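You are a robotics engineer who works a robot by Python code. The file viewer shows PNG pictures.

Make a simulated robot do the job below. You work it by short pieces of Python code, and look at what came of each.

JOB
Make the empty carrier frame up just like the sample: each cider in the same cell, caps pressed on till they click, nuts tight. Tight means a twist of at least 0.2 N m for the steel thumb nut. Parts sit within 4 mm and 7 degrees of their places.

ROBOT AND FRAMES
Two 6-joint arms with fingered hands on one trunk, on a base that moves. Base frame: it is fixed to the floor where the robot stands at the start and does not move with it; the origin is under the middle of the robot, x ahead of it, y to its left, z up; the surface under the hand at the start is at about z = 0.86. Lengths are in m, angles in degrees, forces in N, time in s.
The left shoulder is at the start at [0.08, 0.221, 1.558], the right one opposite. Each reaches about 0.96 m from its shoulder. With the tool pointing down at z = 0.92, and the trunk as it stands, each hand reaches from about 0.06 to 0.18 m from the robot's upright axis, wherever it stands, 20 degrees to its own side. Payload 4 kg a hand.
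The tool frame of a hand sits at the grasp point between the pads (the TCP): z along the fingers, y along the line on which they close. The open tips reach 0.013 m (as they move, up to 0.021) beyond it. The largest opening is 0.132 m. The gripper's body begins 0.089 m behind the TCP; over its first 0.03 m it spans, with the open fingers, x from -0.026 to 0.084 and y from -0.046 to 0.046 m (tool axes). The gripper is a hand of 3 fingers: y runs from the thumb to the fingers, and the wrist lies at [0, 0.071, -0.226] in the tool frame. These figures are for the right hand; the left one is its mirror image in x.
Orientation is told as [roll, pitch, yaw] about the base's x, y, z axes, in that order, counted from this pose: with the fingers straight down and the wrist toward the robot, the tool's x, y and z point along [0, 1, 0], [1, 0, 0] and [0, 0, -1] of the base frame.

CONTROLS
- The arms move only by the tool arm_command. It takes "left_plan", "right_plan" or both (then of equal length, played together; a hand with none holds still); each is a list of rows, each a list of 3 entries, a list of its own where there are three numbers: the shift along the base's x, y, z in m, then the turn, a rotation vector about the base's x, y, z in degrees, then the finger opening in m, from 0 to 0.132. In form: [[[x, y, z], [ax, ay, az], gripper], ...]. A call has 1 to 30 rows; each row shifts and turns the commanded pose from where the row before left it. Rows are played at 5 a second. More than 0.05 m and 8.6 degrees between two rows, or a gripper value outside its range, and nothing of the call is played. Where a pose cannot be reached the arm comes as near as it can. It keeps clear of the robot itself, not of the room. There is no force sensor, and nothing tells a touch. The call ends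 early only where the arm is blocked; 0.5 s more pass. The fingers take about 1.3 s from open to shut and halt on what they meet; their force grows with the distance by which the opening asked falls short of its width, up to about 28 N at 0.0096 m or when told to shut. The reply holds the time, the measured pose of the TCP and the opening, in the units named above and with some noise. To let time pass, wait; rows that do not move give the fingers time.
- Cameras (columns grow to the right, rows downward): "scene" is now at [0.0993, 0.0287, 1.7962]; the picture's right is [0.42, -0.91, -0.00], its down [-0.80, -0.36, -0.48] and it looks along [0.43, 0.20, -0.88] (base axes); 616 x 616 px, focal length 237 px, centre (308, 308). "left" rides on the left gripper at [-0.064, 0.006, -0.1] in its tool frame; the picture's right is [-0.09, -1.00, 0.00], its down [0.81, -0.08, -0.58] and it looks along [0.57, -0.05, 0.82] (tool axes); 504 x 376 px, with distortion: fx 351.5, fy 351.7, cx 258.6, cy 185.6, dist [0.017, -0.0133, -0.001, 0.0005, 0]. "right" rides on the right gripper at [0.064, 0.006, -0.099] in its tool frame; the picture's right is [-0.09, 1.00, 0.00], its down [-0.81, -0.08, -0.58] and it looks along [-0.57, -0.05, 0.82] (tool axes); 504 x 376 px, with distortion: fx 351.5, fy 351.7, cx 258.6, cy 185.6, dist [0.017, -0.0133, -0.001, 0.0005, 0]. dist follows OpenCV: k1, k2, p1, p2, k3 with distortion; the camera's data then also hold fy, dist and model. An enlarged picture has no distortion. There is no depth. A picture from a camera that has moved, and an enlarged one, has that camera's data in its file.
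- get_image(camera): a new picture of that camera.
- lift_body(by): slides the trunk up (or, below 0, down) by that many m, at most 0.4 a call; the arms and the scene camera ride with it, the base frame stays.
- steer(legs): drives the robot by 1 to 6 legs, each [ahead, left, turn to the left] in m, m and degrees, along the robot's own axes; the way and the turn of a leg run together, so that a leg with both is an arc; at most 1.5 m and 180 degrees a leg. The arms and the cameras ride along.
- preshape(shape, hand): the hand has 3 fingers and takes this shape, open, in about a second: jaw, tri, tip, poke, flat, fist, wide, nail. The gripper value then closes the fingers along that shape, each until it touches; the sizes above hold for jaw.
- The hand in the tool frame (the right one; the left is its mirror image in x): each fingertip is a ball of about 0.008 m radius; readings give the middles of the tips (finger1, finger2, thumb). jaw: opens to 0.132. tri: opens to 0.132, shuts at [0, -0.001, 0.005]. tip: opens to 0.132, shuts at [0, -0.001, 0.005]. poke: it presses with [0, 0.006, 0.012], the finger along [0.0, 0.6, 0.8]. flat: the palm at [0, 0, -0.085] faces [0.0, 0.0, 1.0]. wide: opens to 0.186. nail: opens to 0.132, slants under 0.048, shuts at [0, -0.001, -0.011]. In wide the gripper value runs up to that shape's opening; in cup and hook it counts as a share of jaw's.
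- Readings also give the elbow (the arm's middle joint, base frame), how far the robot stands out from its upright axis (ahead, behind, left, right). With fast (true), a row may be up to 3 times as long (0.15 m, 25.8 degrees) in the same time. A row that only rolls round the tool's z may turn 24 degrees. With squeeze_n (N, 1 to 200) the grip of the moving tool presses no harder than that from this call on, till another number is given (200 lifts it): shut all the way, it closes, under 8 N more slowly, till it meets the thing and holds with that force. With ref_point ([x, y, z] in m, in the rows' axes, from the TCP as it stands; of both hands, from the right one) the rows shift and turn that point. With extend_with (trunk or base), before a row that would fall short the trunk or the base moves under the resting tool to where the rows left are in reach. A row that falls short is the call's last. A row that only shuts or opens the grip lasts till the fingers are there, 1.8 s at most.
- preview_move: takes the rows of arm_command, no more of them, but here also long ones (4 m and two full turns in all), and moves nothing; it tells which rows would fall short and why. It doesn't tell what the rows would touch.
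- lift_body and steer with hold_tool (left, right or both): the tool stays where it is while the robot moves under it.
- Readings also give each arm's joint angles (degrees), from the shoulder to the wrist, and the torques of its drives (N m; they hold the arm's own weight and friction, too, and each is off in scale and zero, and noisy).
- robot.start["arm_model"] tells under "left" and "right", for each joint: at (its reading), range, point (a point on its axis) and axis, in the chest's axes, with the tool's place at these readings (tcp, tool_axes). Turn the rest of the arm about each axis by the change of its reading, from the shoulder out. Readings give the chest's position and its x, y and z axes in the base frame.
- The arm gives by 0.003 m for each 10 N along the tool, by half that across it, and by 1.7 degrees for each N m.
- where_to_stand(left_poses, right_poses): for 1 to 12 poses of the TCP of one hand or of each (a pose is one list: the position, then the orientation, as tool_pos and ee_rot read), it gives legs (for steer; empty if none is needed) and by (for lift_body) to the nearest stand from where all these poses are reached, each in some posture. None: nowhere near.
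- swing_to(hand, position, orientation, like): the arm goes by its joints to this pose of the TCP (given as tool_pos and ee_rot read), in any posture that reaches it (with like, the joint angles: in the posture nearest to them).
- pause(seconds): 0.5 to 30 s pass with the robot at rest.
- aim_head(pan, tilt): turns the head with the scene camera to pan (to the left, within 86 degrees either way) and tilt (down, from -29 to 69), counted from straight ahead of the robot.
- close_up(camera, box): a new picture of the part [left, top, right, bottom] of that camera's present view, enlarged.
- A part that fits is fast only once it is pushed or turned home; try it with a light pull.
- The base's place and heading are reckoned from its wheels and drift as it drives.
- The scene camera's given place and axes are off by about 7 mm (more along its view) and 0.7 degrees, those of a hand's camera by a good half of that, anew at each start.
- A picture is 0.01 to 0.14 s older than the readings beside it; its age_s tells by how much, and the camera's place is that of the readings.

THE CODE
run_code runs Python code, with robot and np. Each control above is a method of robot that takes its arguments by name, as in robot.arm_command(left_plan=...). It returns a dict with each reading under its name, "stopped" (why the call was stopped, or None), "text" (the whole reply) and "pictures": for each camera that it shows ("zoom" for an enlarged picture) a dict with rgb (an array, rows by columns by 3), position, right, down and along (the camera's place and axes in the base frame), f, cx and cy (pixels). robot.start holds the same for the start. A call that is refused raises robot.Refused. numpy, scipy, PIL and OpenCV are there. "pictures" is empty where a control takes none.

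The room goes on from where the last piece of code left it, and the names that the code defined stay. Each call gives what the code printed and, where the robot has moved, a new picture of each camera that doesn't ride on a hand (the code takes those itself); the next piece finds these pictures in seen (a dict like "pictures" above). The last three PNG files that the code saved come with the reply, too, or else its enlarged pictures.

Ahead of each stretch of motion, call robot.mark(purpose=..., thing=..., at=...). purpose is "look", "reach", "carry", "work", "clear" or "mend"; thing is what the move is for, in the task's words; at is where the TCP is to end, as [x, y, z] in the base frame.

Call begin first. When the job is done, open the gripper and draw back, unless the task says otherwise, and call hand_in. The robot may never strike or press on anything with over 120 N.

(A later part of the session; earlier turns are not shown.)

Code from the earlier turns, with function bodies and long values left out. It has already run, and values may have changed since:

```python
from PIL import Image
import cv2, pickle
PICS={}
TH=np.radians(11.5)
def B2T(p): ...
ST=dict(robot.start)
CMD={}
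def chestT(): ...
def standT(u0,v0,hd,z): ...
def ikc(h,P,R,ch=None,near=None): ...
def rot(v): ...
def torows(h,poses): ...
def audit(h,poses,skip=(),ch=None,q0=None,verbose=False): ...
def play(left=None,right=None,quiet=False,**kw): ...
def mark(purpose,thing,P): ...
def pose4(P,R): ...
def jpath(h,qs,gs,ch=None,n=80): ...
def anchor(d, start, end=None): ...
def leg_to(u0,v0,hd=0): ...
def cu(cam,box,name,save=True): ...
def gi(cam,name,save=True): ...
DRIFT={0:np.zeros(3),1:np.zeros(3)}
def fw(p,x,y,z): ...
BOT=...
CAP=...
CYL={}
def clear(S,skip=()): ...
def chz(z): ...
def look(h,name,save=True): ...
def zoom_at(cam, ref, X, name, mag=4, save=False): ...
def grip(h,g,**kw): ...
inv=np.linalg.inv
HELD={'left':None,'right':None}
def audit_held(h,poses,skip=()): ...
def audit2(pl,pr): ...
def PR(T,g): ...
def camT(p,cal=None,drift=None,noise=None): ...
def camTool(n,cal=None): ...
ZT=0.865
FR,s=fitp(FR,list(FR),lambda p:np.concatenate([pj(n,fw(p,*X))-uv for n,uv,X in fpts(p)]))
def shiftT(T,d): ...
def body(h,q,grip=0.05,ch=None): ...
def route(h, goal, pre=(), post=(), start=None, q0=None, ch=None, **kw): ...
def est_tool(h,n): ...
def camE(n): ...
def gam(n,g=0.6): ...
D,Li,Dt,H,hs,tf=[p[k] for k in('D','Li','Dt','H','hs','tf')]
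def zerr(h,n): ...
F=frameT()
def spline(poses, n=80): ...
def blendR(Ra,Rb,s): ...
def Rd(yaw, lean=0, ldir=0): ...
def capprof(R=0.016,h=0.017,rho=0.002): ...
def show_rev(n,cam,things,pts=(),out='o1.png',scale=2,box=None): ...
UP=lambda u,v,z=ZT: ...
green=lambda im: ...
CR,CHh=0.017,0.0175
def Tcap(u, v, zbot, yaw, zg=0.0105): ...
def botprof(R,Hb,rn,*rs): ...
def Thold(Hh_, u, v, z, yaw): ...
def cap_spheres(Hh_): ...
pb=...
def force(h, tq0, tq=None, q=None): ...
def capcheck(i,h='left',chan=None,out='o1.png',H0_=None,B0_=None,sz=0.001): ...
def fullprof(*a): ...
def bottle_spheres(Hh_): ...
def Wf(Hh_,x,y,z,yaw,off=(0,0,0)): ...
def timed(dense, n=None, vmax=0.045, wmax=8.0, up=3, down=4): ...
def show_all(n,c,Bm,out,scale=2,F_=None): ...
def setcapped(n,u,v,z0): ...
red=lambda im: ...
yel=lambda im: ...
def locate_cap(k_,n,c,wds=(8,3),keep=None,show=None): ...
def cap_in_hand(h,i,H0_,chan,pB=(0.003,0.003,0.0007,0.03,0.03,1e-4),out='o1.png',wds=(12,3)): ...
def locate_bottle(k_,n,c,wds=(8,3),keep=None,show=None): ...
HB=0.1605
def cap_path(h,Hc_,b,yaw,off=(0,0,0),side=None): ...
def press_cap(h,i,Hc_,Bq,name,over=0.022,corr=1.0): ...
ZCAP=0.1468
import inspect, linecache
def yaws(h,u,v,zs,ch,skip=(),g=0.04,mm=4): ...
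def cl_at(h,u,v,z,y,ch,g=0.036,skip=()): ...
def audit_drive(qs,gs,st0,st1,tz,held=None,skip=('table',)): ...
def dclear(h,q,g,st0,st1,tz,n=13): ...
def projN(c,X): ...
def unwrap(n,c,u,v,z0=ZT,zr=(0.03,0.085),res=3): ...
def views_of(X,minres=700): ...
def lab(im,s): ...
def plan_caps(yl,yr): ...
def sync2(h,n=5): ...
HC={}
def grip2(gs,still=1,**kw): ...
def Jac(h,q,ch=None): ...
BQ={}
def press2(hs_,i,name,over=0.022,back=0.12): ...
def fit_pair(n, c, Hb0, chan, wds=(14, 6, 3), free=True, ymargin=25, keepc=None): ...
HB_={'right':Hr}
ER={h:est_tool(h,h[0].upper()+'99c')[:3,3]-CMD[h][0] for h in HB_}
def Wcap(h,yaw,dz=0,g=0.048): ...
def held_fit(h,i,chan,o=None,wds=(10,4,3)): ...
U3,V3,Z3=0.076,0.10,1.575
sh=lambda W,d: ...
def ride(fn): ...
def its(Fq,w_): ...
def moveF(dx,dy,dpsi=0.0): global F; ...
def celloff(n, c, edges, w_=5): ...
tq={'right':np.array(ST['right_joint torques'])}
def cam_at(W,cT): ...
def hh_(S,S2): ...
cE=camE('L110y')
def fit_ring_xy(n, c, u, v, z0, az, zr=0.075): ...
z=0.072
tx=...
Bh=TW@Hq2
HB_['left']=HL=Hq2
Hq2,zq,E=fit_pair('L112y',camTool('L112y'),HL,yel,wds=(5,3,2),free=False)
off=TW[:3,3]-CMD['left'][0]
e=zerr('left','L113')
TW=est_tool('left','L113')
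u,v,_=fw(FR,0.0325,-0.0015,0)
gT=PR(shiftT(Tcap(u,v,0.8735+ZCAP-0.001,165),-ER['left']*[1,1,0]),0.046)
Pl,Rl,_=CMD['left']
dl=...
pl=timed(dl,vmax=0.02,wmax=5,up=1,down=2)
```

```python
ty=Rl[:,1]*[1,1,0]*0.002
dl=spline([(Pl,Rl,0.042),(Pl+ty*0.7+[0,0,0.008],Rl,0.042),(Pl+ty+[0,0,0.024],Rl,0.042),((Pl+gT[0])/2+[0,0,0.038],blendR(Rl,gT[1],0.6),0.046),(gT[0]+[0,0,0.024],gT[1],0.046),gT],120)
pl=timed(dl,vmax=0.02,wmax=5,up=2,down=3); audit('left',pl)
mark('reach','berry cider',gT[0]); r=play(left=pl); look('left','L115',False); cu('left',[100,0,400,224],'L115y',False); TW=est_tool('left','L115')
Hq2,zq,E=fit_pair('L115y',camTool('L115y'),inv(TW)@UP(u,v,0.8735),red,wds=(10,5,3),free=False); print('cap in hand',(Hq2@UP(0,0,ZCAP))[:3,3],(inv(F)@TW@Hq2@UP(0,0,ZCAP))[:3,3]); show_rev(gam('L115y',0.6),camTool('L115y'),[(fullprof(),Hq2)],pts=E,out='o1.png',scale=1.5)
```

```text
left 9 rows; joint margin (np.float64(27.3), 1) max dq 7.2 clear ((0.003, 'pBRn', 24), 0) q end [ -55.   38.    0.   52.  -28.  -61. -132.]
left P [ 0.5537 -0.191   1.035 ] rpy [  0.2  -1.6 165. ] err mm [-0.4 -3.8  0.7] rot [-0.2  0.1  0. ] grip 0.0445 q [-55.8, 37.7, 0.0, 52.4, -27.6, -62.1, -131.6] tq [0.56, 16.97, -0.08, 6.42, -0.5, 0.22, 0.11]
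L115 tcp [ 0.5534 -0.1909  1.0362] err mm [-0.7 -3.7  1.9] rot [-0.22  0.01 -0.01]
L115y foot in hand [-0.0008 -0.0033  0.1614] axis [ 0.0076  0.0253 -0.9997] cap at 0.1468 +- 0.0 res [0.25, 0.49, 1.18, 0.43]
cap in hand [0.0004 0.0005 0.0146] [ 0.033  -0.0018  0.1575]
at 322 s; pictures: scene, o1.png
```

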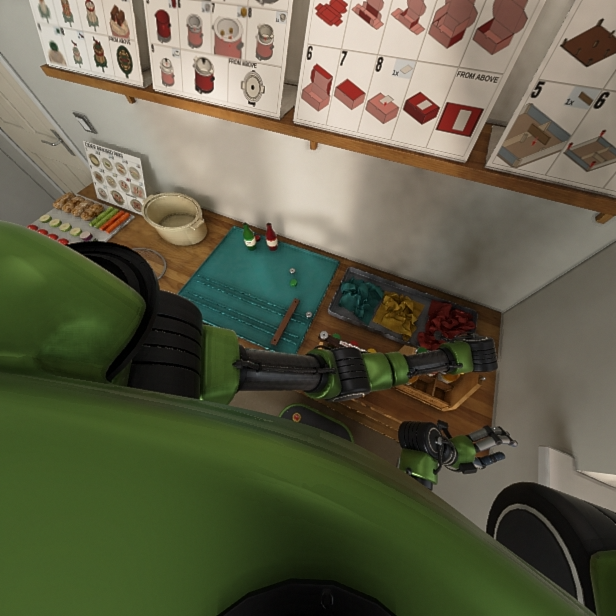

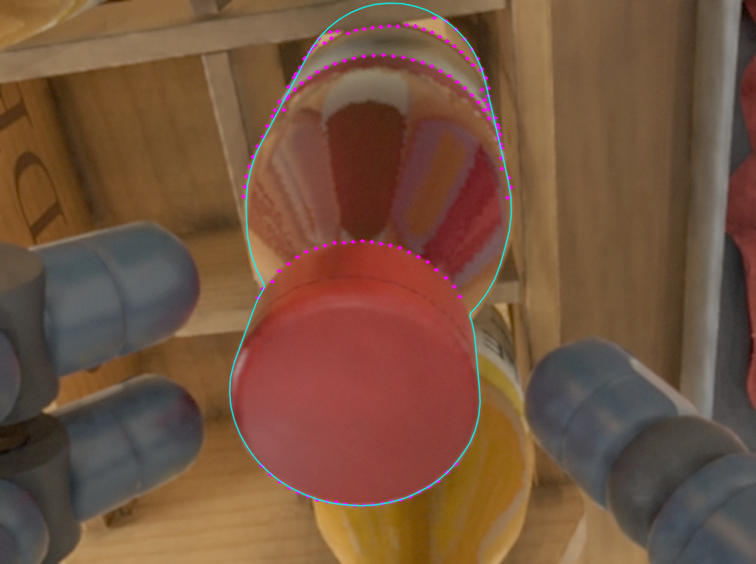

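```python
r=grip2({'left':0.0},still=0,squeeze_n=20); Pl,Rl,_=CMD['left']; pc=Pl+Rl@[0,0.0015,0]
mark('work','berry cider',Pl); r=play(left=[(pc+rot([0,0,a])@(Pl-pc),rot([0,0,a])@Rl,0.0) for a in(3,8,11)],quiet=True)
mark('clear','berry cider',Pl+[0,0,0.04]); grip('left',0.044); look('left','L116',False); cu('left',[100,0,400,224],'L116y',False); TW=est_tool('left','L116')
Hq2,zq,E=fit_pair('L116y',camTool('L116y'),inv(TW)@UP(u,v,0.8735),red,wds=(10,5,3),free=False); print('cap in hand',(Hq2@UP(0,0,ZCAP))[:3,3],(inv(F)@TW@Hq2@UP(0,0,ZCAP))[:3,3]); show_rev(gam('L116y',0.6),camTool('L116y'),[(fullprof(),Hq2)],out='o1.png',scale=1.5)
# reach for the second trip
for v0,tz in((0.74,1.39),(0.74,1.32),(0.72,1.32),(0.72,1.28),(0.70,1.28)):
    ch=standT(0.078,v0,0,tz); print('stand',v0,tz)
    print('  g1',[(y,)+cl_at('right',*CAP['g1'],0.88,y,ch,0.048,('g1',))[:1]+(round(body('right',ikc('right',[*CAP['g1'],0.88],Rd(y),ch),0.048,ch)[8,2],3),) for y in range(190,260,15) if cl_at('right',*CAP['g1'],0.88,y,ch,0.048,('g1',))])
    for y in(208,212,216,220): print('  b2',y,[cl_at('right',*BOT['b2'],z_,y,ch,0.03,('b2','b2n')) for z_ in(1.0,1.05)])
```

```text
left grip 0.0247 [[-0.0121, 0.0193, 0.0046], [0.0113, 0.0209, 0.0056], [0.0002, -0.0197, 0.004]]
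clock 326.6 grip 0.0434 [[-0.0117, 0.0294, 0.0041], [0.0111, 0.0304, 0.0058], [0.0002, -0.0307, 0.0043]]
L116 tcp [ 0.554  -0.1898  1.0338] err mm [-0.2 -2.9 -0.5] rot [0.07 0.35 0.25]
L116y foot in hand [-0.0007 -0.0045  0.1604] axis [ 0.0038  0.0314 -0.9995] cap at 0.1468 +- 0.0 res [0.19, 0.61, 1.2, 0.27]
cap in hand [-0.0002  0.0001  0.0137] [ 0.0335 -0.0009  0.1573]
stand 0.74 1.39
  g1 [(190, 10, np.float64(1.054)), (205, 27, np.float64(1.058)), (220, 38, np.float64(1.065)), (235, 30, np.float64(1.074)), (250, 22, np.float64(1.086))]
  b2 208 [(2, 0.064, 'wall', 0.207, -58, 169), (1, 0.064, 'wall', 0.211, -65, 170)]
  b2 212 [(7, 0.066, 'b3', 0.209, -59, 164), (6, 0.066, 'wall', 0.213, -66, 165)]
  b2 216 [(12, 0.062, 'wall', 0.211, -59, 159), (10, 0.062, 'wall', 0.214, -66, 161)]
  b2 220 [(17, 0.058, 'wall', 0.213, -60, 154), (15, 0.058, 'wall', 0.216, -67, 156)]
stand 0.74 1.32
  g1 [(190, 7, np.float64(0.993)), (205, 23, np.float64(0.997)), (220, 29, np.float64(1.003)), (235, 22, np.float64(1.012)), (250, 14, np.float64(1.023))]
  b2 208 [(1, 0.064, 'wall', 0.214, -68, 170), (0, 0.065, 'wall', 0.221, -73, 171)]
  b2 212 [(5, 0.066, 'b3', 0.215, -68, 166), (4, 0.066, 'wall', 0.223, -73, 167)]
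  b2 216 [(10, 0.062, 'wall', 0.217, -68, 161), (9, 0.062, 'wall', 0.224, -74, 162)]
  b2 220 [(14, 0.058, 'wall', 0.219, -69, 157), (13, 0.058, 'wall', 0.226, -74, 158)]
stand 0.72 1.32
  g1 [(190, 5, np.float64(0.992)), (205, 21, np.float64(0.995)), (220, 29, np.float64(1.001)), (235, 23, np.float64(1.01)), (250, 15, np.float64(1.02))]
  b2 208 [(0, 0.064, 'wall', 0.215, -66, 172), (0, 0.065, 'wall', 0.222, -71, 172)]
  b2 212 [(4, 0.066, 'b3', 0.216, -66, 167), (3, 0.066, 'wall', 0.223, -72, 168)]
  b2 216 [(9, 0.062, 'wall', 0.218, -66, 162), (7, 0.062, 'wall', 0.225, -72, 164)]
  b2 220 [(13, 0.058, 'wall', 0.22, -67, 158), (12, 0.058, 'wall', 0.226, -72, 159)]
stand 0.72 1.28
  g1 [(190, 4, np.float64(0.959)), (205, 19, np.float64(0.963)), (220, 24, np.float64(0.969)), (235, 18, np.float64(0.978)), (250, 11, np.float64(0.988))]
  b2 208 [(0, 0.065, 'wall', 0.22, -70, 172), (-1, 0.065, 'wall', 0.228, -75, 173)]
  b2 212 [(3, 0.066, 'b3', 0.222, -71, 168), (3, 0.066, 'wall', 0.229, -75, 168)]
  b2 216 [(8, 0.062, 'wall', 0.223, -71, 163), (7, 0.062, 'wall', 0.231, -76, 164)]
  b2 220 [(12, 0.058, 'wall', 0.225, -71, 159), (11, 0.058, 'wall', 0.232, -76, 160)]
stand 0.7 1.28
  g1 [(190, 2, np.float64(0.959)), (205, 17, np.float64(0.962)), (220, 25, np.float64(0.968)), (235, 19, np.float64(0.976)), (250, 12, np.float64(0.986))]
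  b2 208 [(-1, 0.064, 'wall', 0.221, -68, 173), (-2, 0.065, 'wall', 0.228, -73, 174)]
  b2 212 [(2, 0.066, 'b3', 0.222, -68, 169), (1, 0.066, 'wall', 0.229, -73, 170)]
  b2 216 [(6, 0.062, 'wall', 0.224, -69, 165), (6, 0.062, 'wall', 0.23, -73, 165)]
  b2 220 [(11, 0.058, 'wall', 0.225, -69, 160), (10, 0.058, 'wall', 0.232, -74, 161)]
at 327 s; pictures: scene, o1.png
```

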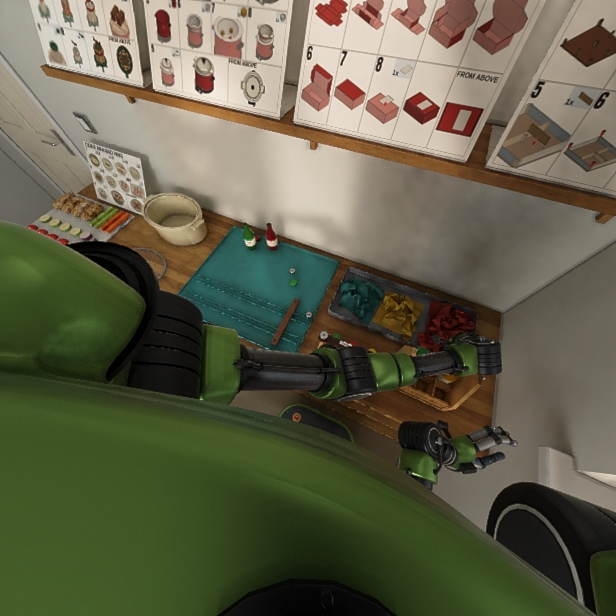

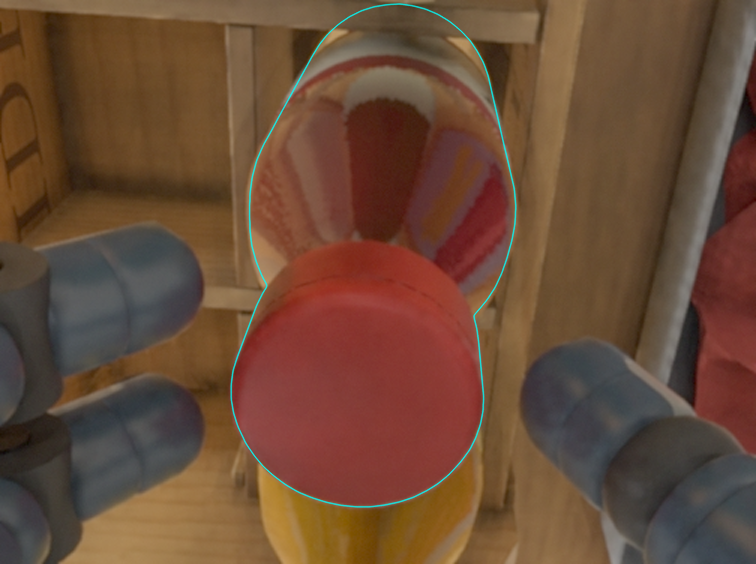

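```python
setcapped('pBM',*fw(FR,0.0335,-0.0005,0.010)); c0,_=chestT()
U4,V4,Z4=0.078,0.78,1.30; ch4=standT(U4,V4,0,Z4); dS=ch4[0]-c0; print(dS)
for y in(206,210,214): print('b2',y,[cl_at('right',*BOT['b2'],z_,y,ch4,0.03,('b2','b2n')) for z_ in(0.985,1.05)])
gR=(np.array([*CAP['g1'],0.965])+[-0.01,0,0]-dS,Rd(222),0.048); gL=(np.array([0.70,0.33,1.33]),Rd(215,22,0),0.046)
Pl,Rl,_=CMD['left']
dl=spline([(Pl,Rl,0.044),(Pl+[0,0,0.035],Rl,0.044),(np.array([0.585,-0.15,1.13]),Rd(180,2,0),0.046),(np.array([0.66,0.03,1.24]),Rd(195,10,0),0.046),gL],160)
pl=timed(dl,vmax=0.048,wmax=8,up=2,down=3); ql=audit('left',pl)
dr=route('right',gR,want=0.05); pr_=timed(dr,vmax=0.048,wmax=8.3,up=3,down=3); pr=[tuple(CMD['right'])]*2+pr_; qr=audit('right',pr,verbose=False); audit2(pl,pr); print([np.round(p[0],2).tolist() for p in pr[::3]])
audit_drive({'left':ql,'right':qr},{'left':0.046,'right':0.048},(U3,V3),(U4,V4),c0[2])
for tz in(1.45,1.30): print([clear(body(h,q,0.048,standT(U4,V4,0,tz))) for h,q in(('left',ql),('right',qr))])
```

```text
[ 0.007   0.6731 -0.2753]
b2 206 [(1, 0.058, 'b3n', 0.212, -71, 170), (1, 0.064, 'wall', 0.224, -78, 170)]
b2 210 [(6, 0.058, 'b3n', 0.213, -72, 165), (5, 0.065, 'wall', 0.225, -78, 166)]
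b2 214 [(10, 0.058, 'b3n', 0.215, -72, 161), (9, 0.064, 'wall', 0.227, -79, 162)]
left 17 rows; joint margin (np.float64(22.3), 11) max dq 8.0 clear ((0.005, 'pBMn', 24), 0) q end [  -4.   25.    0.  122.  -26.  -91. -149.]
right 25 rows; joint margin (np.float64(7.0), 13) max dq 8.4 clear ((0.044, 'frame', 26), 13) q end [  15.   34.    0.   94.   33. -101.  137.]
hand to hand [0.068 0.075 0.097 0.122 0.149 0.172 0.185 0.191 0.195 0.201 0.211 0.224 0.244 0.27  0.298 0.319 0.322 0.322 0.322 0.322 0.322 0.322 0.322 0.322
 0.322]
[[0.34, -0.32, 1.14], [0.32, -0.33, 1.11], [0.28, -0.33, 1.05], [0.35, -0.3, 1.07], [0.46, -0.26, 1.13], [0.58, -0.24, 1.15], [0.63, -0.25, 1.08], [0.7, -0.22, 1.18], [0.72, -0.21, 1.24]]
left drive clear ((0.071, 'shelf', 21), np.float64(0.67))
right drive clear ((0.043, 'shelf', 18), np.float64(0.62))
[(0.147, 'shelf', 20), (0.115, 'shelf', 18)]
[(0.035, 'pot', 25), (0.07, 'g1', 24)]
at 327 s; pictures: none, as the robot has not moved
```

```python
qa=np.array(ST['right_joint angles']); qb=ikc('right',gR[0],gR[1]); print(np.round(qa),np.round(qb))
def jroute(h,qs,goal,gs):
    return anchor(jpath(h,qs,gs,n=120),tuple(CMD[h]),goal)
for qm in(None,np.array([6,-8,0,126,-18,-84,98.]),np.array([6,-5,0,128,-15,-80,100.]),np.array([3,-8,0,130,-10,-85,95.])):
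    qs=[qa,qb] if qm is None else [qa,qm,qb]
    pr_=timed(jroute('right',qs,gR,[0.048]*len(qs)),vmax=0.048,wmax=8.3,up=3,down=3); pr=[tuple(CMD['right'])]*2+pr_; qr=audit('right',pr); audit2(pl,pr); print([np.round(p[0],2).tolist() for p in pr[::2]])
```

```text
[ -5. -43.   0. 126. -58. -88.  52.] [  15.   34.    0.   94.   33. -101.  137.]
right 22 rows; joint margin (np.float64(14.1), 21) max dq 6.6 clear ((-0.009, 'frame', 25), 13) q end [  15.   34.    0.   94.   33. -101.  137.]
hand to hand [0.068 0.075 0.09  0.102 0.114 0.126 0.139 0.155 0.175 0.198 0.226 0.256 0.285 0.306 0.316 0.321 0.322 0.322 0.322 0.322 0.322 0.322]
[[0.34, -0.32, 1.14], [0.34, -0.32, 1.13], [0.36, -0.32, 1.12], [0.39, -0.32, 1.09], [0.42, -0.31, 1.07], [0.47, -0.3, 1.06], [0.52, -0.28, 1.06], [0.57, -0.26, 1.08], [0.63, -0.24, 1.12], [0.68, -0.22, 1.18], [0.71, -0.21, 1.23]]
right 25 rows; joint margin (np.float64(14.1), 24) max dq 6.3 clear ((0.019, 'frame', 29), 12) q end [  15.   34.    0.   94.   33. -101.  137.]
hand to hand [0.068 0.075 0.089 0.101 0.111 0.122 0.134 0.149 0.166 0.187 0.211 0.238 0.267 0.298 0.317 0.32  0.321 0.322 0.322 0.322 0.322 0.322 0.322 0.322
 0.322]
[[0.34, -0.32, 1.14], [0.34, -0.32, 1.14], [0.36, -0.32, 1.14], [0.39, -0.32, 1.14], [0.42, -0.32, 1.14], [0.45, -0.32, 1.15], [0.49, -0.32, 1.16], [0.54, -0.31, 1.17], [0.59, -0.29, 1.19], [0.64, -0.27, 1.2], [0.69, -0.24, 1.21], [0.71, -0.22, 1.23], [0.72, -0.21, 1.24]]
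right 26 rows; joint margin (np.float64(14.1), 25) max dq 5.9 clear ((0.029, 'frame', 29), 11) q end [  15.   34.    0.   94.   33. -101.  137.]
hand to hand [0.068 0.075 0.089 0.1   0.11  0.119 0.13  0.144 0.161 0.182 0.206 0.232 0.261 0.292 0.316 0.32  0.321 0.321 0.322 0.322 0.322 0.322 0.322 0.322
 0.322 0.322]
[[0.34, -0.32, 1.14], [0.34, -0.32, 1.14], [0.36, -0.32, 1.14], [0.4, -0.32, 1.15], [0.43, -0.32, 1.16], [0.47, -0.32, 1.17], [0.51, -0.32, 1.18], [0.55, -0.31, 1.2], [0.6, -0.3, 1.22], [0.65, -0.28, 1.23], [0.69, -0.25, 1.23], [0.71, -0.22, 1.23], [0.72, -0.21, 1.24]]
right 25 rows; joint margin (np.float64(14.1), 24) max dq 6.1 clear ((0.021, 'frame', 26), 11) q end [  15.   34.    0.   94.   33. -101.  137.]
hand to hand [0.068 0.075 0.089 0.099 0.108 0.116 0.127 0.139 0.155 0.174 0.197 0.222 0.249 0.279 0.304 0.319 0.321 0.321 0.322 0.322 0.322 0.322 0.322 0.322
 0.322]
[[0.34, -0.32, 1.14], [0.34, -0.32, 1.14], [0.36, -0.32, 1.14], [0.39, -0.31, 1.14], [0.43, -0.3, 1.14], [0.47, -0.29, 1.15], [0.51, -0.28, 1.16], [0.56, -0.27, 1.19], [0.6, -0.25, 1.21], [0.65, -0.23, 1.22], [0.69, -0.21, 1.22], [0.71, -0.21, 1.23], [0.72, -0.21, 1.24]]
at 327 s; pictures: none, as the robot has not moved
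```

```python
qs=[qa,np.array([4,-1,0,129,-14,-78,99.]),qb]
pr_=timed(jroute('right',qs,gR,[0.048]*3),vmax=0.048,wmax=8.3,up=2,down=3); pr=[tuple(CMD['right'])]*1+pr_; qr=audit('right',pr); audit2(pl,pr); print([np.round(p[0],2).tolist() for p in pr[::3]])
n=max(len(pl),len(pr)); tx=robot.preview_move(left_plan=torows('left',pl+[pl[-1]]*(n-len(pl))),right_plan=torows('right',pr))['text']; print(tx[:100]); assert tx.startswith('every row')
assert min(clear(body('right',ikc('right',p[0],p[1]),0.048))[0] for p in pr)>0.03
mark('reach','green cap',[*CAP['g1'],0.88]); r=play(left=pl,right=pr); assert not r['stopped']
gi('scene','S117',False); zoom_at('scene','S117',fw(FR,0,0,0.1),'S117z',mag=5,save=True)
ql,qr=[np.array(ST[h+'_joint angles']) for h in('left','right')]; audit_drive({'left':ql,'right':qr},{'left':0.046,'right':0.048},(U3,V3),(U4,V4),chestT()[0][2]); print(leg_to(U4,V4))
```

```text
right 25 rows; joint margin (np.float64(14.1), 24) max dq 5.8 clear ((0.038, 'frame', 32), 8) q end [  15.   34.    0.   94.   33. -101.  137.]
hand to hand [0.068 0.069 0.074 0.076 0.082 0.091 0.104 0.118 0.136 0.159 0.185 0.215 0.247 0.281 0.31  0.32  0.322 0.322 0.322 0.322 0.322 0.322 0.322 0.322
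 0.322]
[[0.34, -0.32, 1.14], [0.38, -0.32, 1.15], [0.45, -0.31, 1.17], [0.51, -0.31, 1.2], [0.57, -0.3, 1.23], [0.64, -0.28, 1.27], [0.7, -0.25, 1.27], [0.72, -0.22, 1.25], [0.72, -0.21, 1.24]]
every row is in reach
left fingertips at the last pose, as now bent (base frame): [[0.595, 0.446, 1.
left P [0.699  0.3262 1.3307] rpy [  13.    17.7 -142.9] err mm [-1.  -3.8  0.7] rot [-0.1  0.2  0.1] grip 0.0449 q [-5.4, 24.7, 0.0, 123.6, -26.4, -93.0, -149.4] tq [0.01, 11.8, 0.06, 5.04, -0.19, 0.48, 0.02]
right P [ 0.7152 -0.2108  1.2402] rpy [  -0.1   -0.2 -138. ] err mm [-1.  -2.5 -0.1] rot [-0.1  0.2 -0. ] grip 0.0476 q [15.4, 33.4, 0.0, 95.8, 33.9, -102.6, 137.7] tq [-2.24, 12.73, -0.48, 7.2, 0.23, 0.07, -0.06]
left drive clear ((0.079, 'shelf', 21), np.float64(0.5))
right drive clear ((0.05, 'shelf', 19), np.float64(0.58))
[0.0031251522418541807, 0.670274441918487, 0.40000000000000036]
at 332 s; pictures: scene, S117z.png
```

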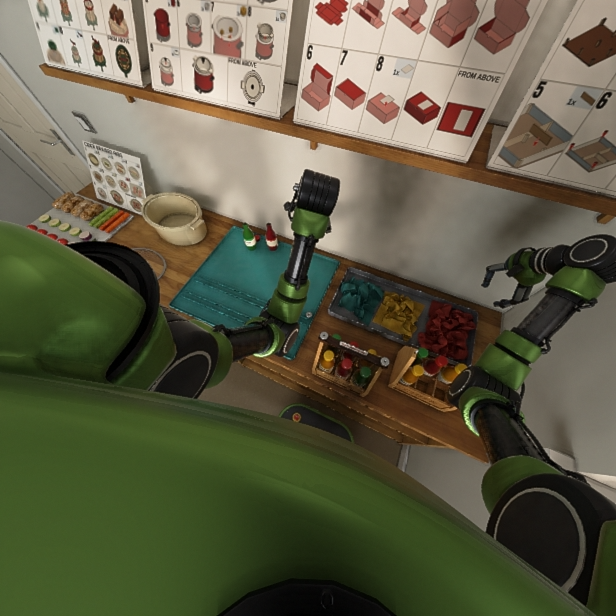

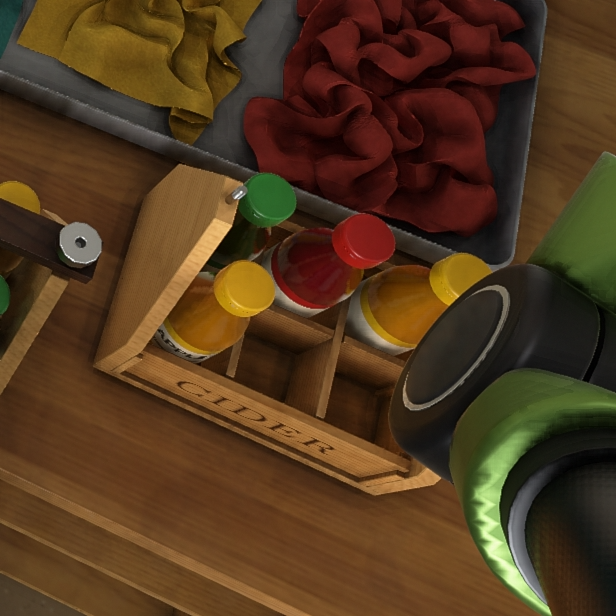

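```python
U4=0.076; r=ride(lambda:robot.steer(legs=[leg_to(U4,V4)])); x,y,a=ST['robot x, y, heading']; print(B2T([x,y,0])[:2],a-np.degrees(TH),r['clock'])
STAND=4; DRIFT[4]=np.zeros(3); gi('scene','S118',False); look('left','L118',False); look('right','R118',False)
ql,qr=[np.array(ST[h+'_joint angles']) for h in('left','right')]
for tz in(1.45,1.30): print([clear(body(h,q,0.048,chz(tz))) for h,q in(('left',ql),('right',qr))])
cS=camT('S118'); im=PICS['S118']['rgb'].copy()
for X in [[*CAP['g1'],0.875],[*CAP['r2'],0.875],[*BOT['b2'],1.025],[*BOT['b3'],1.025],[0.794,0.5006,0.88]]: cv2.circle(im,tuple(np.round(projN(cS,np.array(X))).astype(int).tolist()),6,(255,0,255),1)
Image.fromarray(im[130:450,150:560]).resize((1230,960)).save('o1.png'); Image.fromarray(np.hstack([PICS['L118']['rgb'],PICS['R118']['rgb']])).save('o2.png')
```

```text
left meas-cmd [ 0.  -3.8  1.8] 0.0449
right meas-cmd [-1.9 -4.   1.5] 0.0476
None [0.0775 0.7765 1.5748]
[0.0742 0.781 ] 0.3000000000000007 335.9
L118 tcp [0.696  1.0046 1.3306] err mm [-0.  -3.1  0.8] rot [-0.2   0.21  0.03]
R118 tcp [0.7192 0.4676 1.2417] err mm [-1.1 -2.1  2.2] rot [ 0.11  0.12 -0.02]
[(0.154, 'shelf', 20), (0.118, 'shelf', 18)]
[(0.049, 'pot', 25), (0.073, 'g1', 26)]
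at 336 s; pictures: scene, o1.png, o2.png
```

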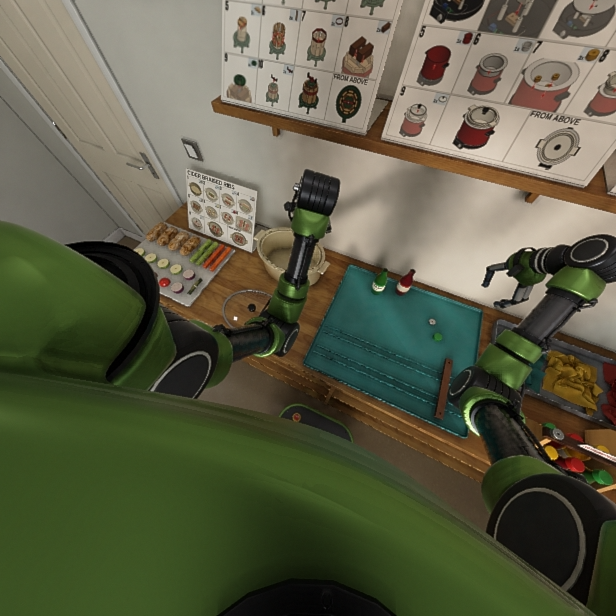

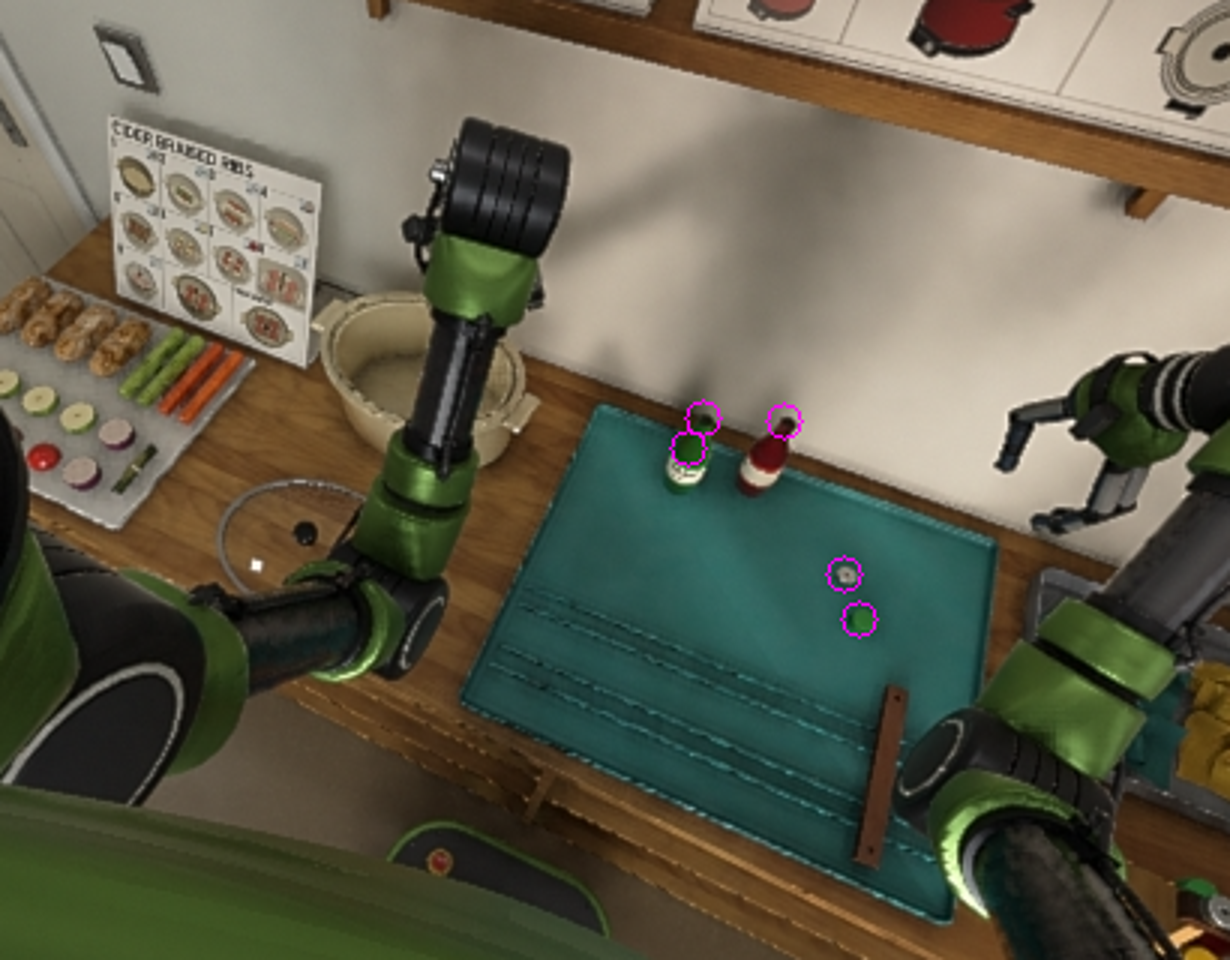

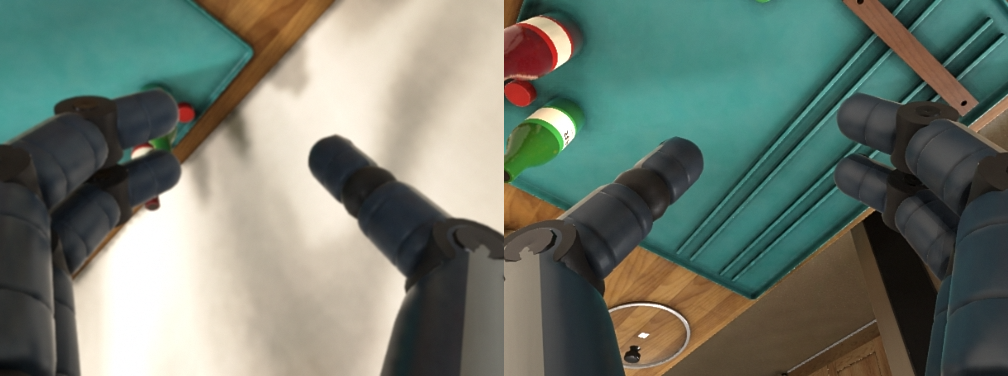

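```python
print([np.round(body(h,q,0.048,chz(1.30))[8],3) for h,q in(('left',ql),('right',qr))])
r=ride(lambda:robot.lift_body(by=1.30-1.575)); gi('scene','S119',False); look('right','R119',False); look('left','L119',False)
for h in('left','right'):
    P=est_tool(h,h[0].upper()+'119')[:3,3]; CMD[h][0]=P.copy()
cu('right',[190,0,330,130],'R119c',False); locate_cap('g1','R119c',camE('R119c'),wds=(16,6,3),show='o1.png')
zoom_at('scene','S119',[0.88,0.72,0.94],'S119a',mag=6); locate_bottle('b2','S119a',camT('S119a'),wds=(10,5,3),show='o2.png'); locate_bottle('b3','S119a',camT('S119a'),wds=(10,5,3))
Image.fromarray(np.hstack([PICS['L119']['rgb'],PICS['R119']['rgb']])).save('o3.png')
```

```text
[array([0.341, 0.981, 0.976, 0.06 ]), array([0.383, 0.494, 1.008, 0.06 ])]
left meas-cmd [ 0.1 -2.4  2.1] 0.0449
right meas-cmd [-1.7 -1.2  0.9] 0.0476
None [0.0761 0.7776 1.3002]
R119 tcp [0.7191 0.4698 0.9663] err mm [ 0.2 -0.6  0.9] rot [0.08 0.06 0.03]
L119 tcp [0.6935 1.0065 1.0561] err mm [-1.1 -1.9  1.1] rot [-0.26  0.3  -0.02]
shift [ 0.  -0.1 -0. ] tilt [0. 0.] sd [0.1 0.1 0.2] [0.01 0.01] prof mm [16.9 17.5] res [1.54]
g1 [0.7319 0.4633]
shift [ 0. -0. -0.] tilt [ 0. -0.] sd [0.2 0.1 0.2] [0.01 0.01] offs [] res [0.56, 0.04, 0.05]
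b2 [0.8546 0.7646]
shift [ 0. -0. -0.] tilt [-0. -0.] sd [0.3 0.1 0.2] [0.01 0.01] offs [] res [0.36, 0.03, 0.03]
b3 [0.898  0.6594]
at 340 s; pictures: scene, o1.png, o2.png, o3.png
```

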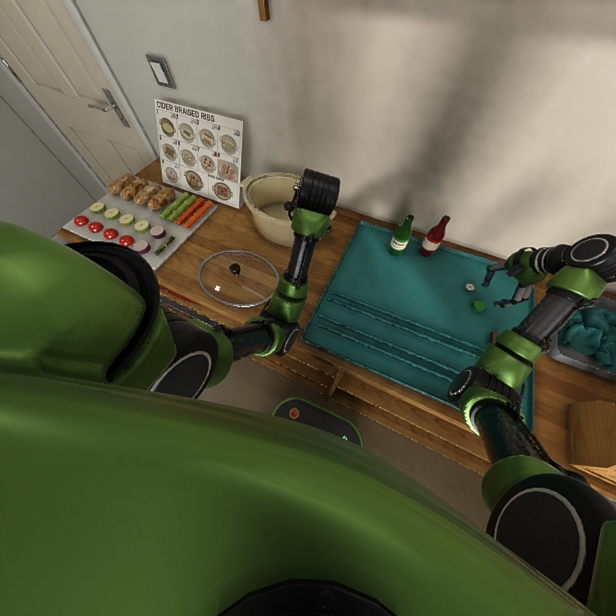

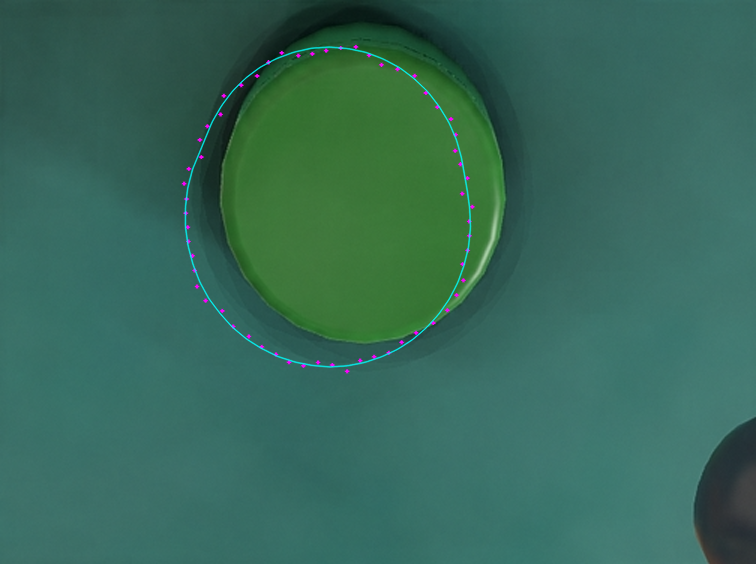

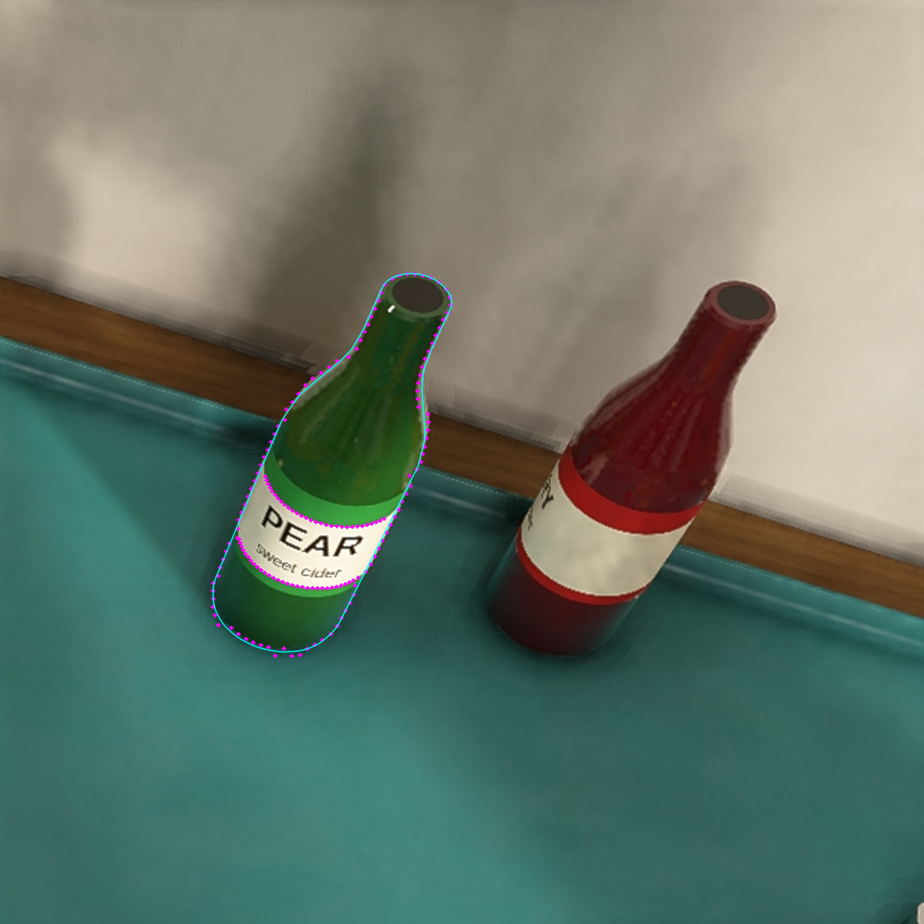

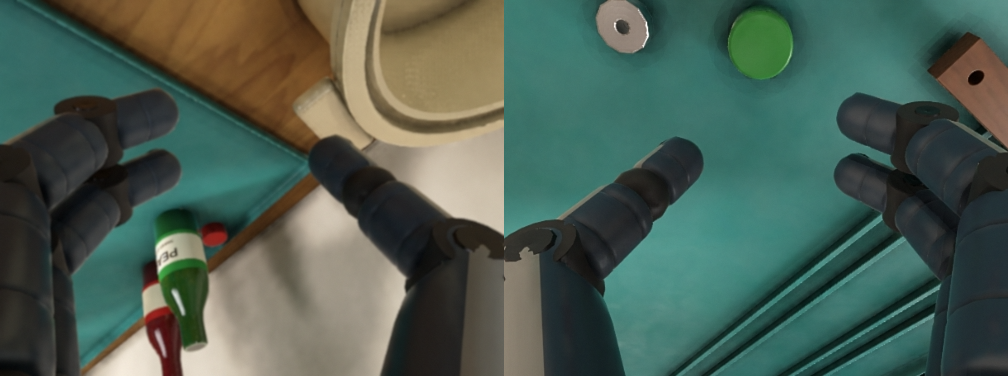

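```python
CAP['g1']=(0.7312,0.4585); CAP['r2']=(CAP['r2'][0]-0.002,CAP['r2'][1]-0.006); locate_cap('g1','R119c',camE('R119c'),wds=(16,8,4,3),show='o1.png')
for k_ in('nut1','nut2'): u,v,*rest=CYL[k_]; CYL[k_]=(u-0.002,v-0.006,*rest)
gr=PR(Tcap(*CAP['g1'],ZT,226),0.048); Pr,Rr,_=CMD['right']
pr=timed(spline([(Pr,Rr,0.048),(gr[0]+[0,0,0.035],gr[1],0.048),gr]),vmax=0.03,up=2,down=3); audit('right',pr,skip=('g1',)); print(body('right',ikc('right',gr[0],gr[1]),0.048)[8]); print(clear(body('right',ikc('right',gr[0],gr[1]),0.048),('g1','table')))
```

```text
shift [ 0.  0. -0.] tilt [ 0. -0.] sd [0.1 0.1 0.2] [0.01 0.01] prof mm [16.8 17.5] res [0.39]
g1 [0.7303 0.4584]
right 6 rows; joint margin (np.float64(14.3), 0) max dq 3.6 clear ((0.001, 'table', 26), 5) q end [ 15.  31.   0.  83.  33. -93. 127.]
[0.3708 0.4981 0.9992 0.06  ]
(0.011, 'nut1', 29)
at 340 s; pictures: o1.png
```

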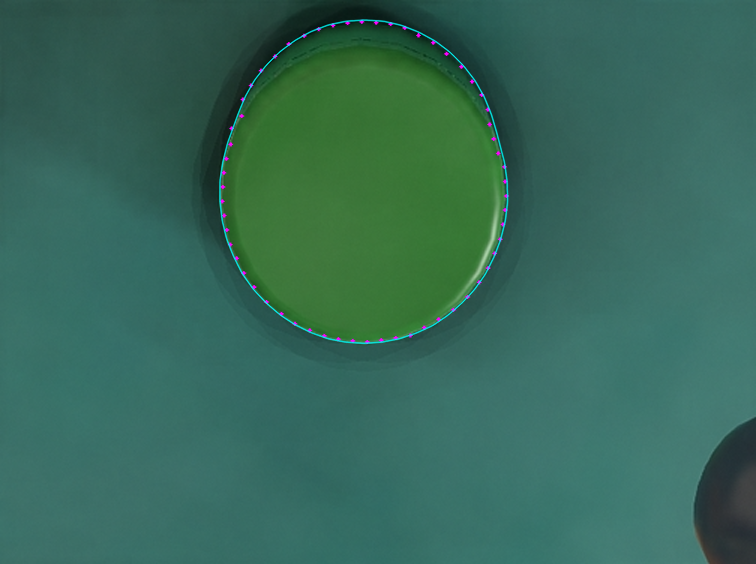

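```python
mark('reach','green cap',gr[0]); r=play(right=pr); look('right','R120',False); cu('right',[150,0,385,220],'R120z',False)
Bc=locate_cap('g1','R120z',camE('R120z'),wds=(14,5,3),show='o1.png'); HC['right']=inv(est_tool('right','R120'))@Bc; print('cap in hand',HC['right'][:3,3])
p_=HC['right'][:3,3]
if abs(p_[0])<0.002 and abs(p_[1]-0.001)<0.003 and abs(p_[2]-0.015)<0.002:
    grip2({'right':0.0},squeeze_n=20); HC['right']=cap_in_hand('right',121,HC['right'],green,out='o2.png')
```

```text
right P [0.733  0.457  0.8793] rpy [  -0.2   -1.5 -134.1] err mm [ 2.  -2.2 -0.7] rot [ 0.1  0.1 -0.1] grip 0.0476 q [15.9, 30.9, 0.0, 84.4, 33.3, -93.7, 127.3] tq [-2.95, 12.74, -0.3, 7.96, 0.1, 0.17, -0.13]
R120 tcp [0.733  0.4581 0.8797] err mm [ 1.9 -1.1 -0.3] rot [ 0.08  0.05 -0.2 ]
shift [-0.1 -0.  -0.1] tilt [-0. -0.] sd [0.1 0.1 0.2] [0.01 0.01] prof mm [16.7 17.5] res [0.4]
g1 [0.7314 0.458 ]
cap in hand [-0.0014  0.0004  0.0147]
right grip 0.0262 [[0.0122, 0.0199, 0.0046], [-0.0114, 0.0217, 0.0052], [0.0003, -0.018, 0.003]]
R121 tcp [0.7329 0.4581 0.8796] err mm [ 1.8 -1.1 -0.4] rot [ 0.07  0.07 -0.2 ]
shift [0.1 0.  0.1] tilt [ 0.94 -0.54] sd [0.2 0.2 0.4] [0.65 0.68] prof mm [17.  17.5] res [0.28]
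cap in hand [-0.0024  0.0031  0.0146] [ 0.0051  0.0482 -0.9988]
at 344 s; pictures: scene, o1.png, o2.png
```

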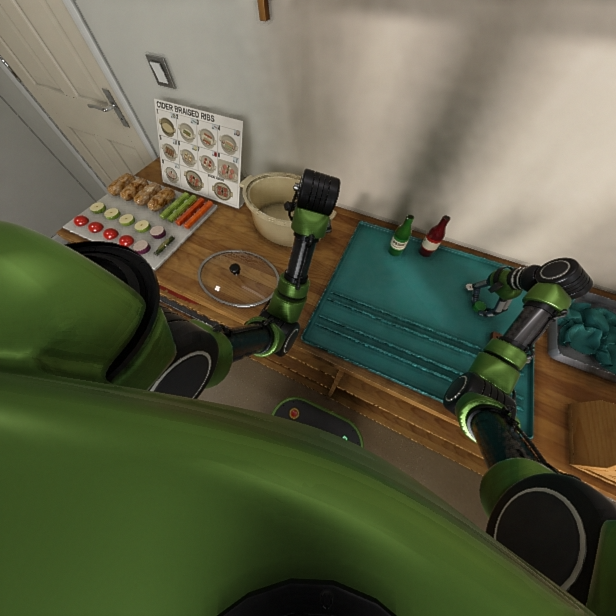

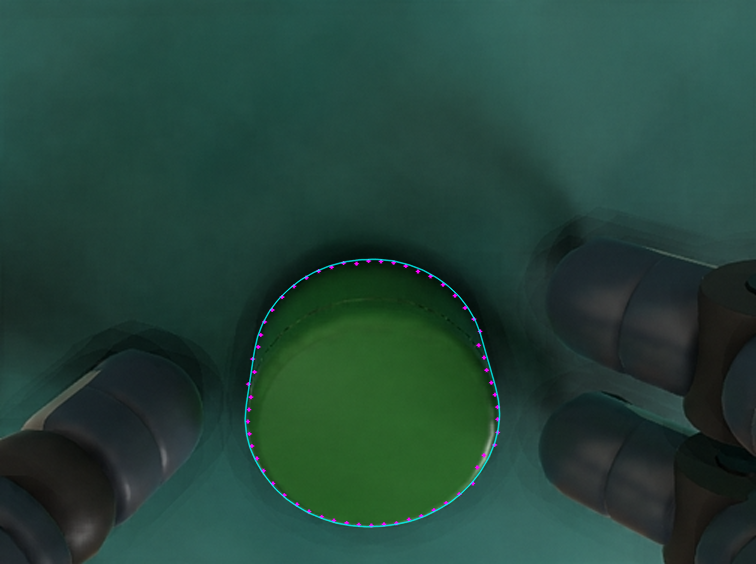

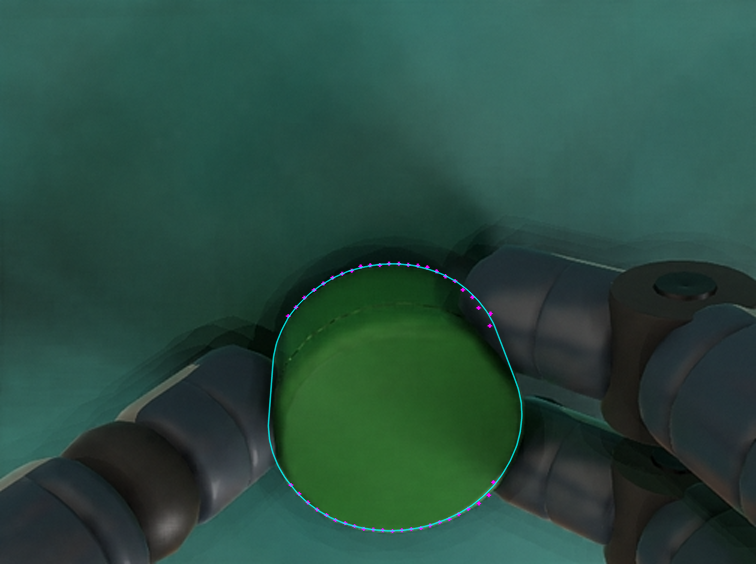

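```python
def settilt(Hc_,ax):
    # keep the middle, set the axis
    mid=(Hc_@[0,0,0.009,1])[:3]; a=np.array(ax,float); a/=np.linalg.norm(a); cr=np.cross(Hc_[:3,2],a); R=rot(np.degrees(np.arcsin(np.linalg.norm(cr)))*cr/max(np.linalg.norm(cr),1e-9))@Hc_[:3,:3]; return pose4(mid-R[:,2]*0.009,R)
HC['right']=settilt(HC['right'],[0.003,0.034,-1]); HELD['right']=cap_spheres(HC['right']); CYL.pop('g1')
off=(est_tool('right','R121')[:3,3]-CMD['right'][0])*[0.7,0.7,0]
Th=shiftT(Thold(HC['right'],*BOT['b2'],ZT+HB+0.007,211),-off); Pr,Rr,_=CMD['right']; Ph,Rh=Th[:3,3].copy(),Th[:3,:3].copy()
dr=spline([(Pr,Rr,0.0),(Pr+[0,0.003,0.025],Rr,0.0),(np.array([0.765,0.575,1.0]),blendR(Rr,Rh,0.4),0.0),(np.array([0.822,0.71,1.062]),Rh,0.0),(Ph+[-0.004,-0.006,0.008],Rh,0.0),(Ph,Rh,0.0)],160)
pr=timed(dr,vmax=0.043,wmax=7,up=3,down=3); audit('right',pr,skip=('table',)); audit_held('right',pr,skip=('table',)); audit2([tuple(CMD['left'])],pr); print([clear(body('right',ikc('right',p[0],p[1]),0.03),('table','b2n'))[:2] for p in pr])
tx=robot.preview_move(right_plan=torows('right',pr+[(Ph-[0,0,0.05],Rh,0.0)]))['text']; print(tx[:100]); assert tx.startswith('every row')
mark('carry','green cap',Ph-[0,0,0.02]); r=play(right=pr); look('right','R122',False)
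HC['right'],BQ['right']=capcheck(122,'right',chan=None,H0_=HC['right'],B0_=UP(*BOT['b2']))
```

```text
right 13 rows; joint margin (np.float64(6.7), 12) max dq 7.8 clear ((0.016, 'b2n', 26), 12) q end [-15.  62.   0.  53.  10. -78. 165.]
right held clear ((0.013, 'b2n', 0), 12) [0.045, 0.048, 0.055, 0.072, 0.096, 0.116, 0.099, 0.082, 0.072, 0.042, 0.026, 0.021, 0.013]
hand to hand [0.322 0.322 0.322 0.322 0.322 0.315 0.296 0.267 0.239 0.211 0.194 0.184 0.181]
[(0.022, 'nut1'), (0.032, 'nut1'), (0.048, 'nut1'), (0.073, 'nut1'), (0.097, 'nut1'), (0.084, 'b3n'), (0.069, 'b3n'), (0.062, 'b3n'), (0.064, 'b3n'), (0.074, 'b3n'), (0.075, 'b2'), (0.067, 'wall'), (0.063, 'b2')]
every row is in reach
right fingertips at the last pose, as now bent (base frame): [[0.682, 0.897, 0
right P [0.8585 0.7651 1.0461] rpy [   0.    -1.8 -149.2] err mm [ 0.7 -0.6 -0.9] rot [ 0.2 -0.  -0.2] grip 0.0265 q [-14.7, 61.3, 0.0, 56.2, 9.8, -80.3, 165.7] tq [-2.33, 16.97, -0.44, 8.4, -0.08, 0.13, -0.14]
R122 tcp [0.8573 0.767  1.0471] err mm [-0.4  1.4  0.1] rot [ 0.24 -0.07  0.02]
shift [ 0. -0.  0.] tilt [ 0.02 -0.28] sd [0.2 0.2 0.4] [0.59 0.56] prof mm [17.  17.5] res [0.2]
shift [-0.  0. -0.] tilt [0.01 0.01] sd [0.1 0.1 0.7] [0.09 0.1 ] offs [] res [0.31, 0.13, 0.16]
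cap in hand [-0.0027  0.003   0.0147] bottle [0.8553 0.7657 0.8649] cap on bottle [-0.002   0.0014  0.1671] tilt [-0.5  0. ]
at 348 s; pictures: scene, o1.png
```

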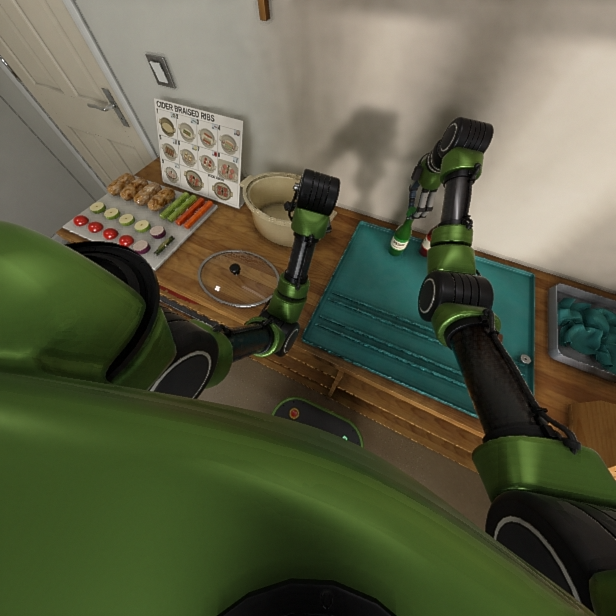

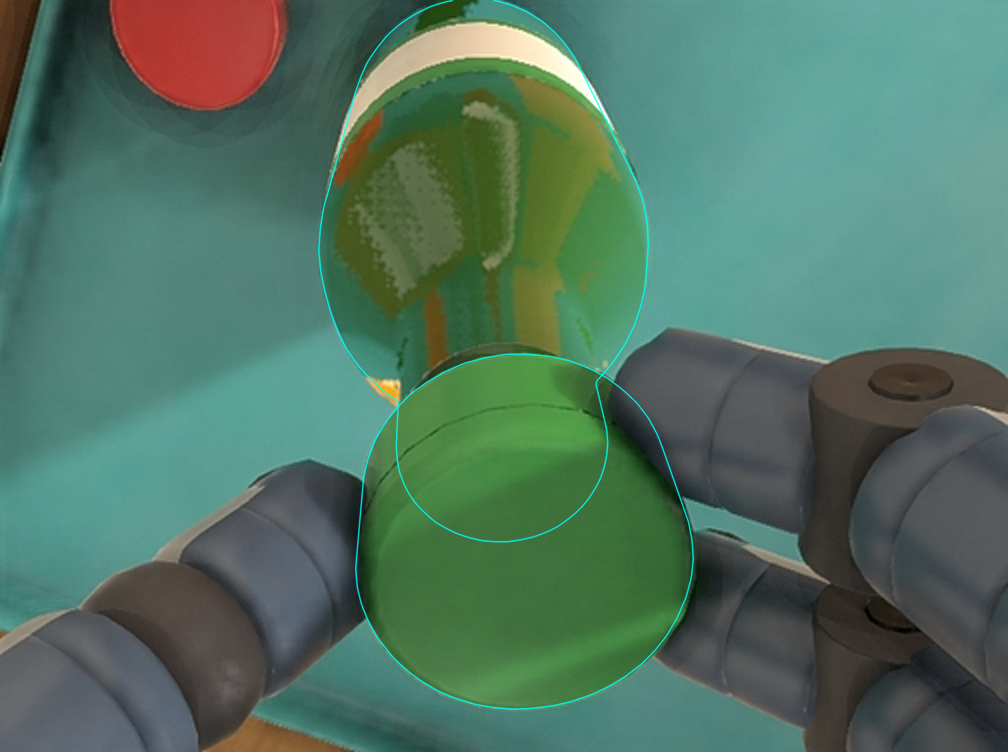

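```python
src=inspect.getsource(press2).replace('if f_[2]<19','if f_[2]<fmin').replace('back=0.12)','back=0.05,fmin=12)'); exec(src)
tq2,I2=press2(('right',),122,'green cap')
if tq2 is not None:
    cu('right',[130,0,410,260],'R122cz',False); TW=est_tool('right','R122c')
    Hq,zq,E=fit_pair('R122cz',camTool('R122cz'),HC['right']@UP(0,0,-ZCAP+0.001),None,wds=(10,5,3,2)); print((TW@Hq)[:3,2:].T); show_rev('R122cz',camTool('R122cz'),[(capprof(CR,CHh),Hq@UP(0,0,zq)),(botprof(*pb),Hq)],pts=E,out='o1.png',scale=1.5)
```

```text
R122a tcp [0.8606 0.7633 1.0307] err mm [ 0.8 -1.  -0.2] rot [ 0.16 -0.   -0.11]
right on neck [ 0.0004 -0.0015 -0.0001]
R122b tcp [0.8609 0.7655 1.0233] err mm [ 2.2  1.5 18.3] rot [ 0.2  -0.49 -0.17]
right pressed [ 1.7  2.5 20.8] [0.0017 0.0005 0.0184]
R122c tcp [0.8628 0.7631 1.0342] err mm [ 3.  -1.2 -1.8] rot [ 0.02  0.2  -0.13]
right pull [-0.6 -1.3 -2.9]
R122cz foot in hand [ 0.0007 -0.0051  0.1617] axis [-0.0205  0.0581 -0.9981] cap at 0.1479 +- 0.0008 res [0.21, 0.23, 0.23, 0.04]
[[-0.0287  0.0062  0.9996]
 [ 0.8619  0.762   0.8719]]
at 352 s; pictures: scene, o1.png
```

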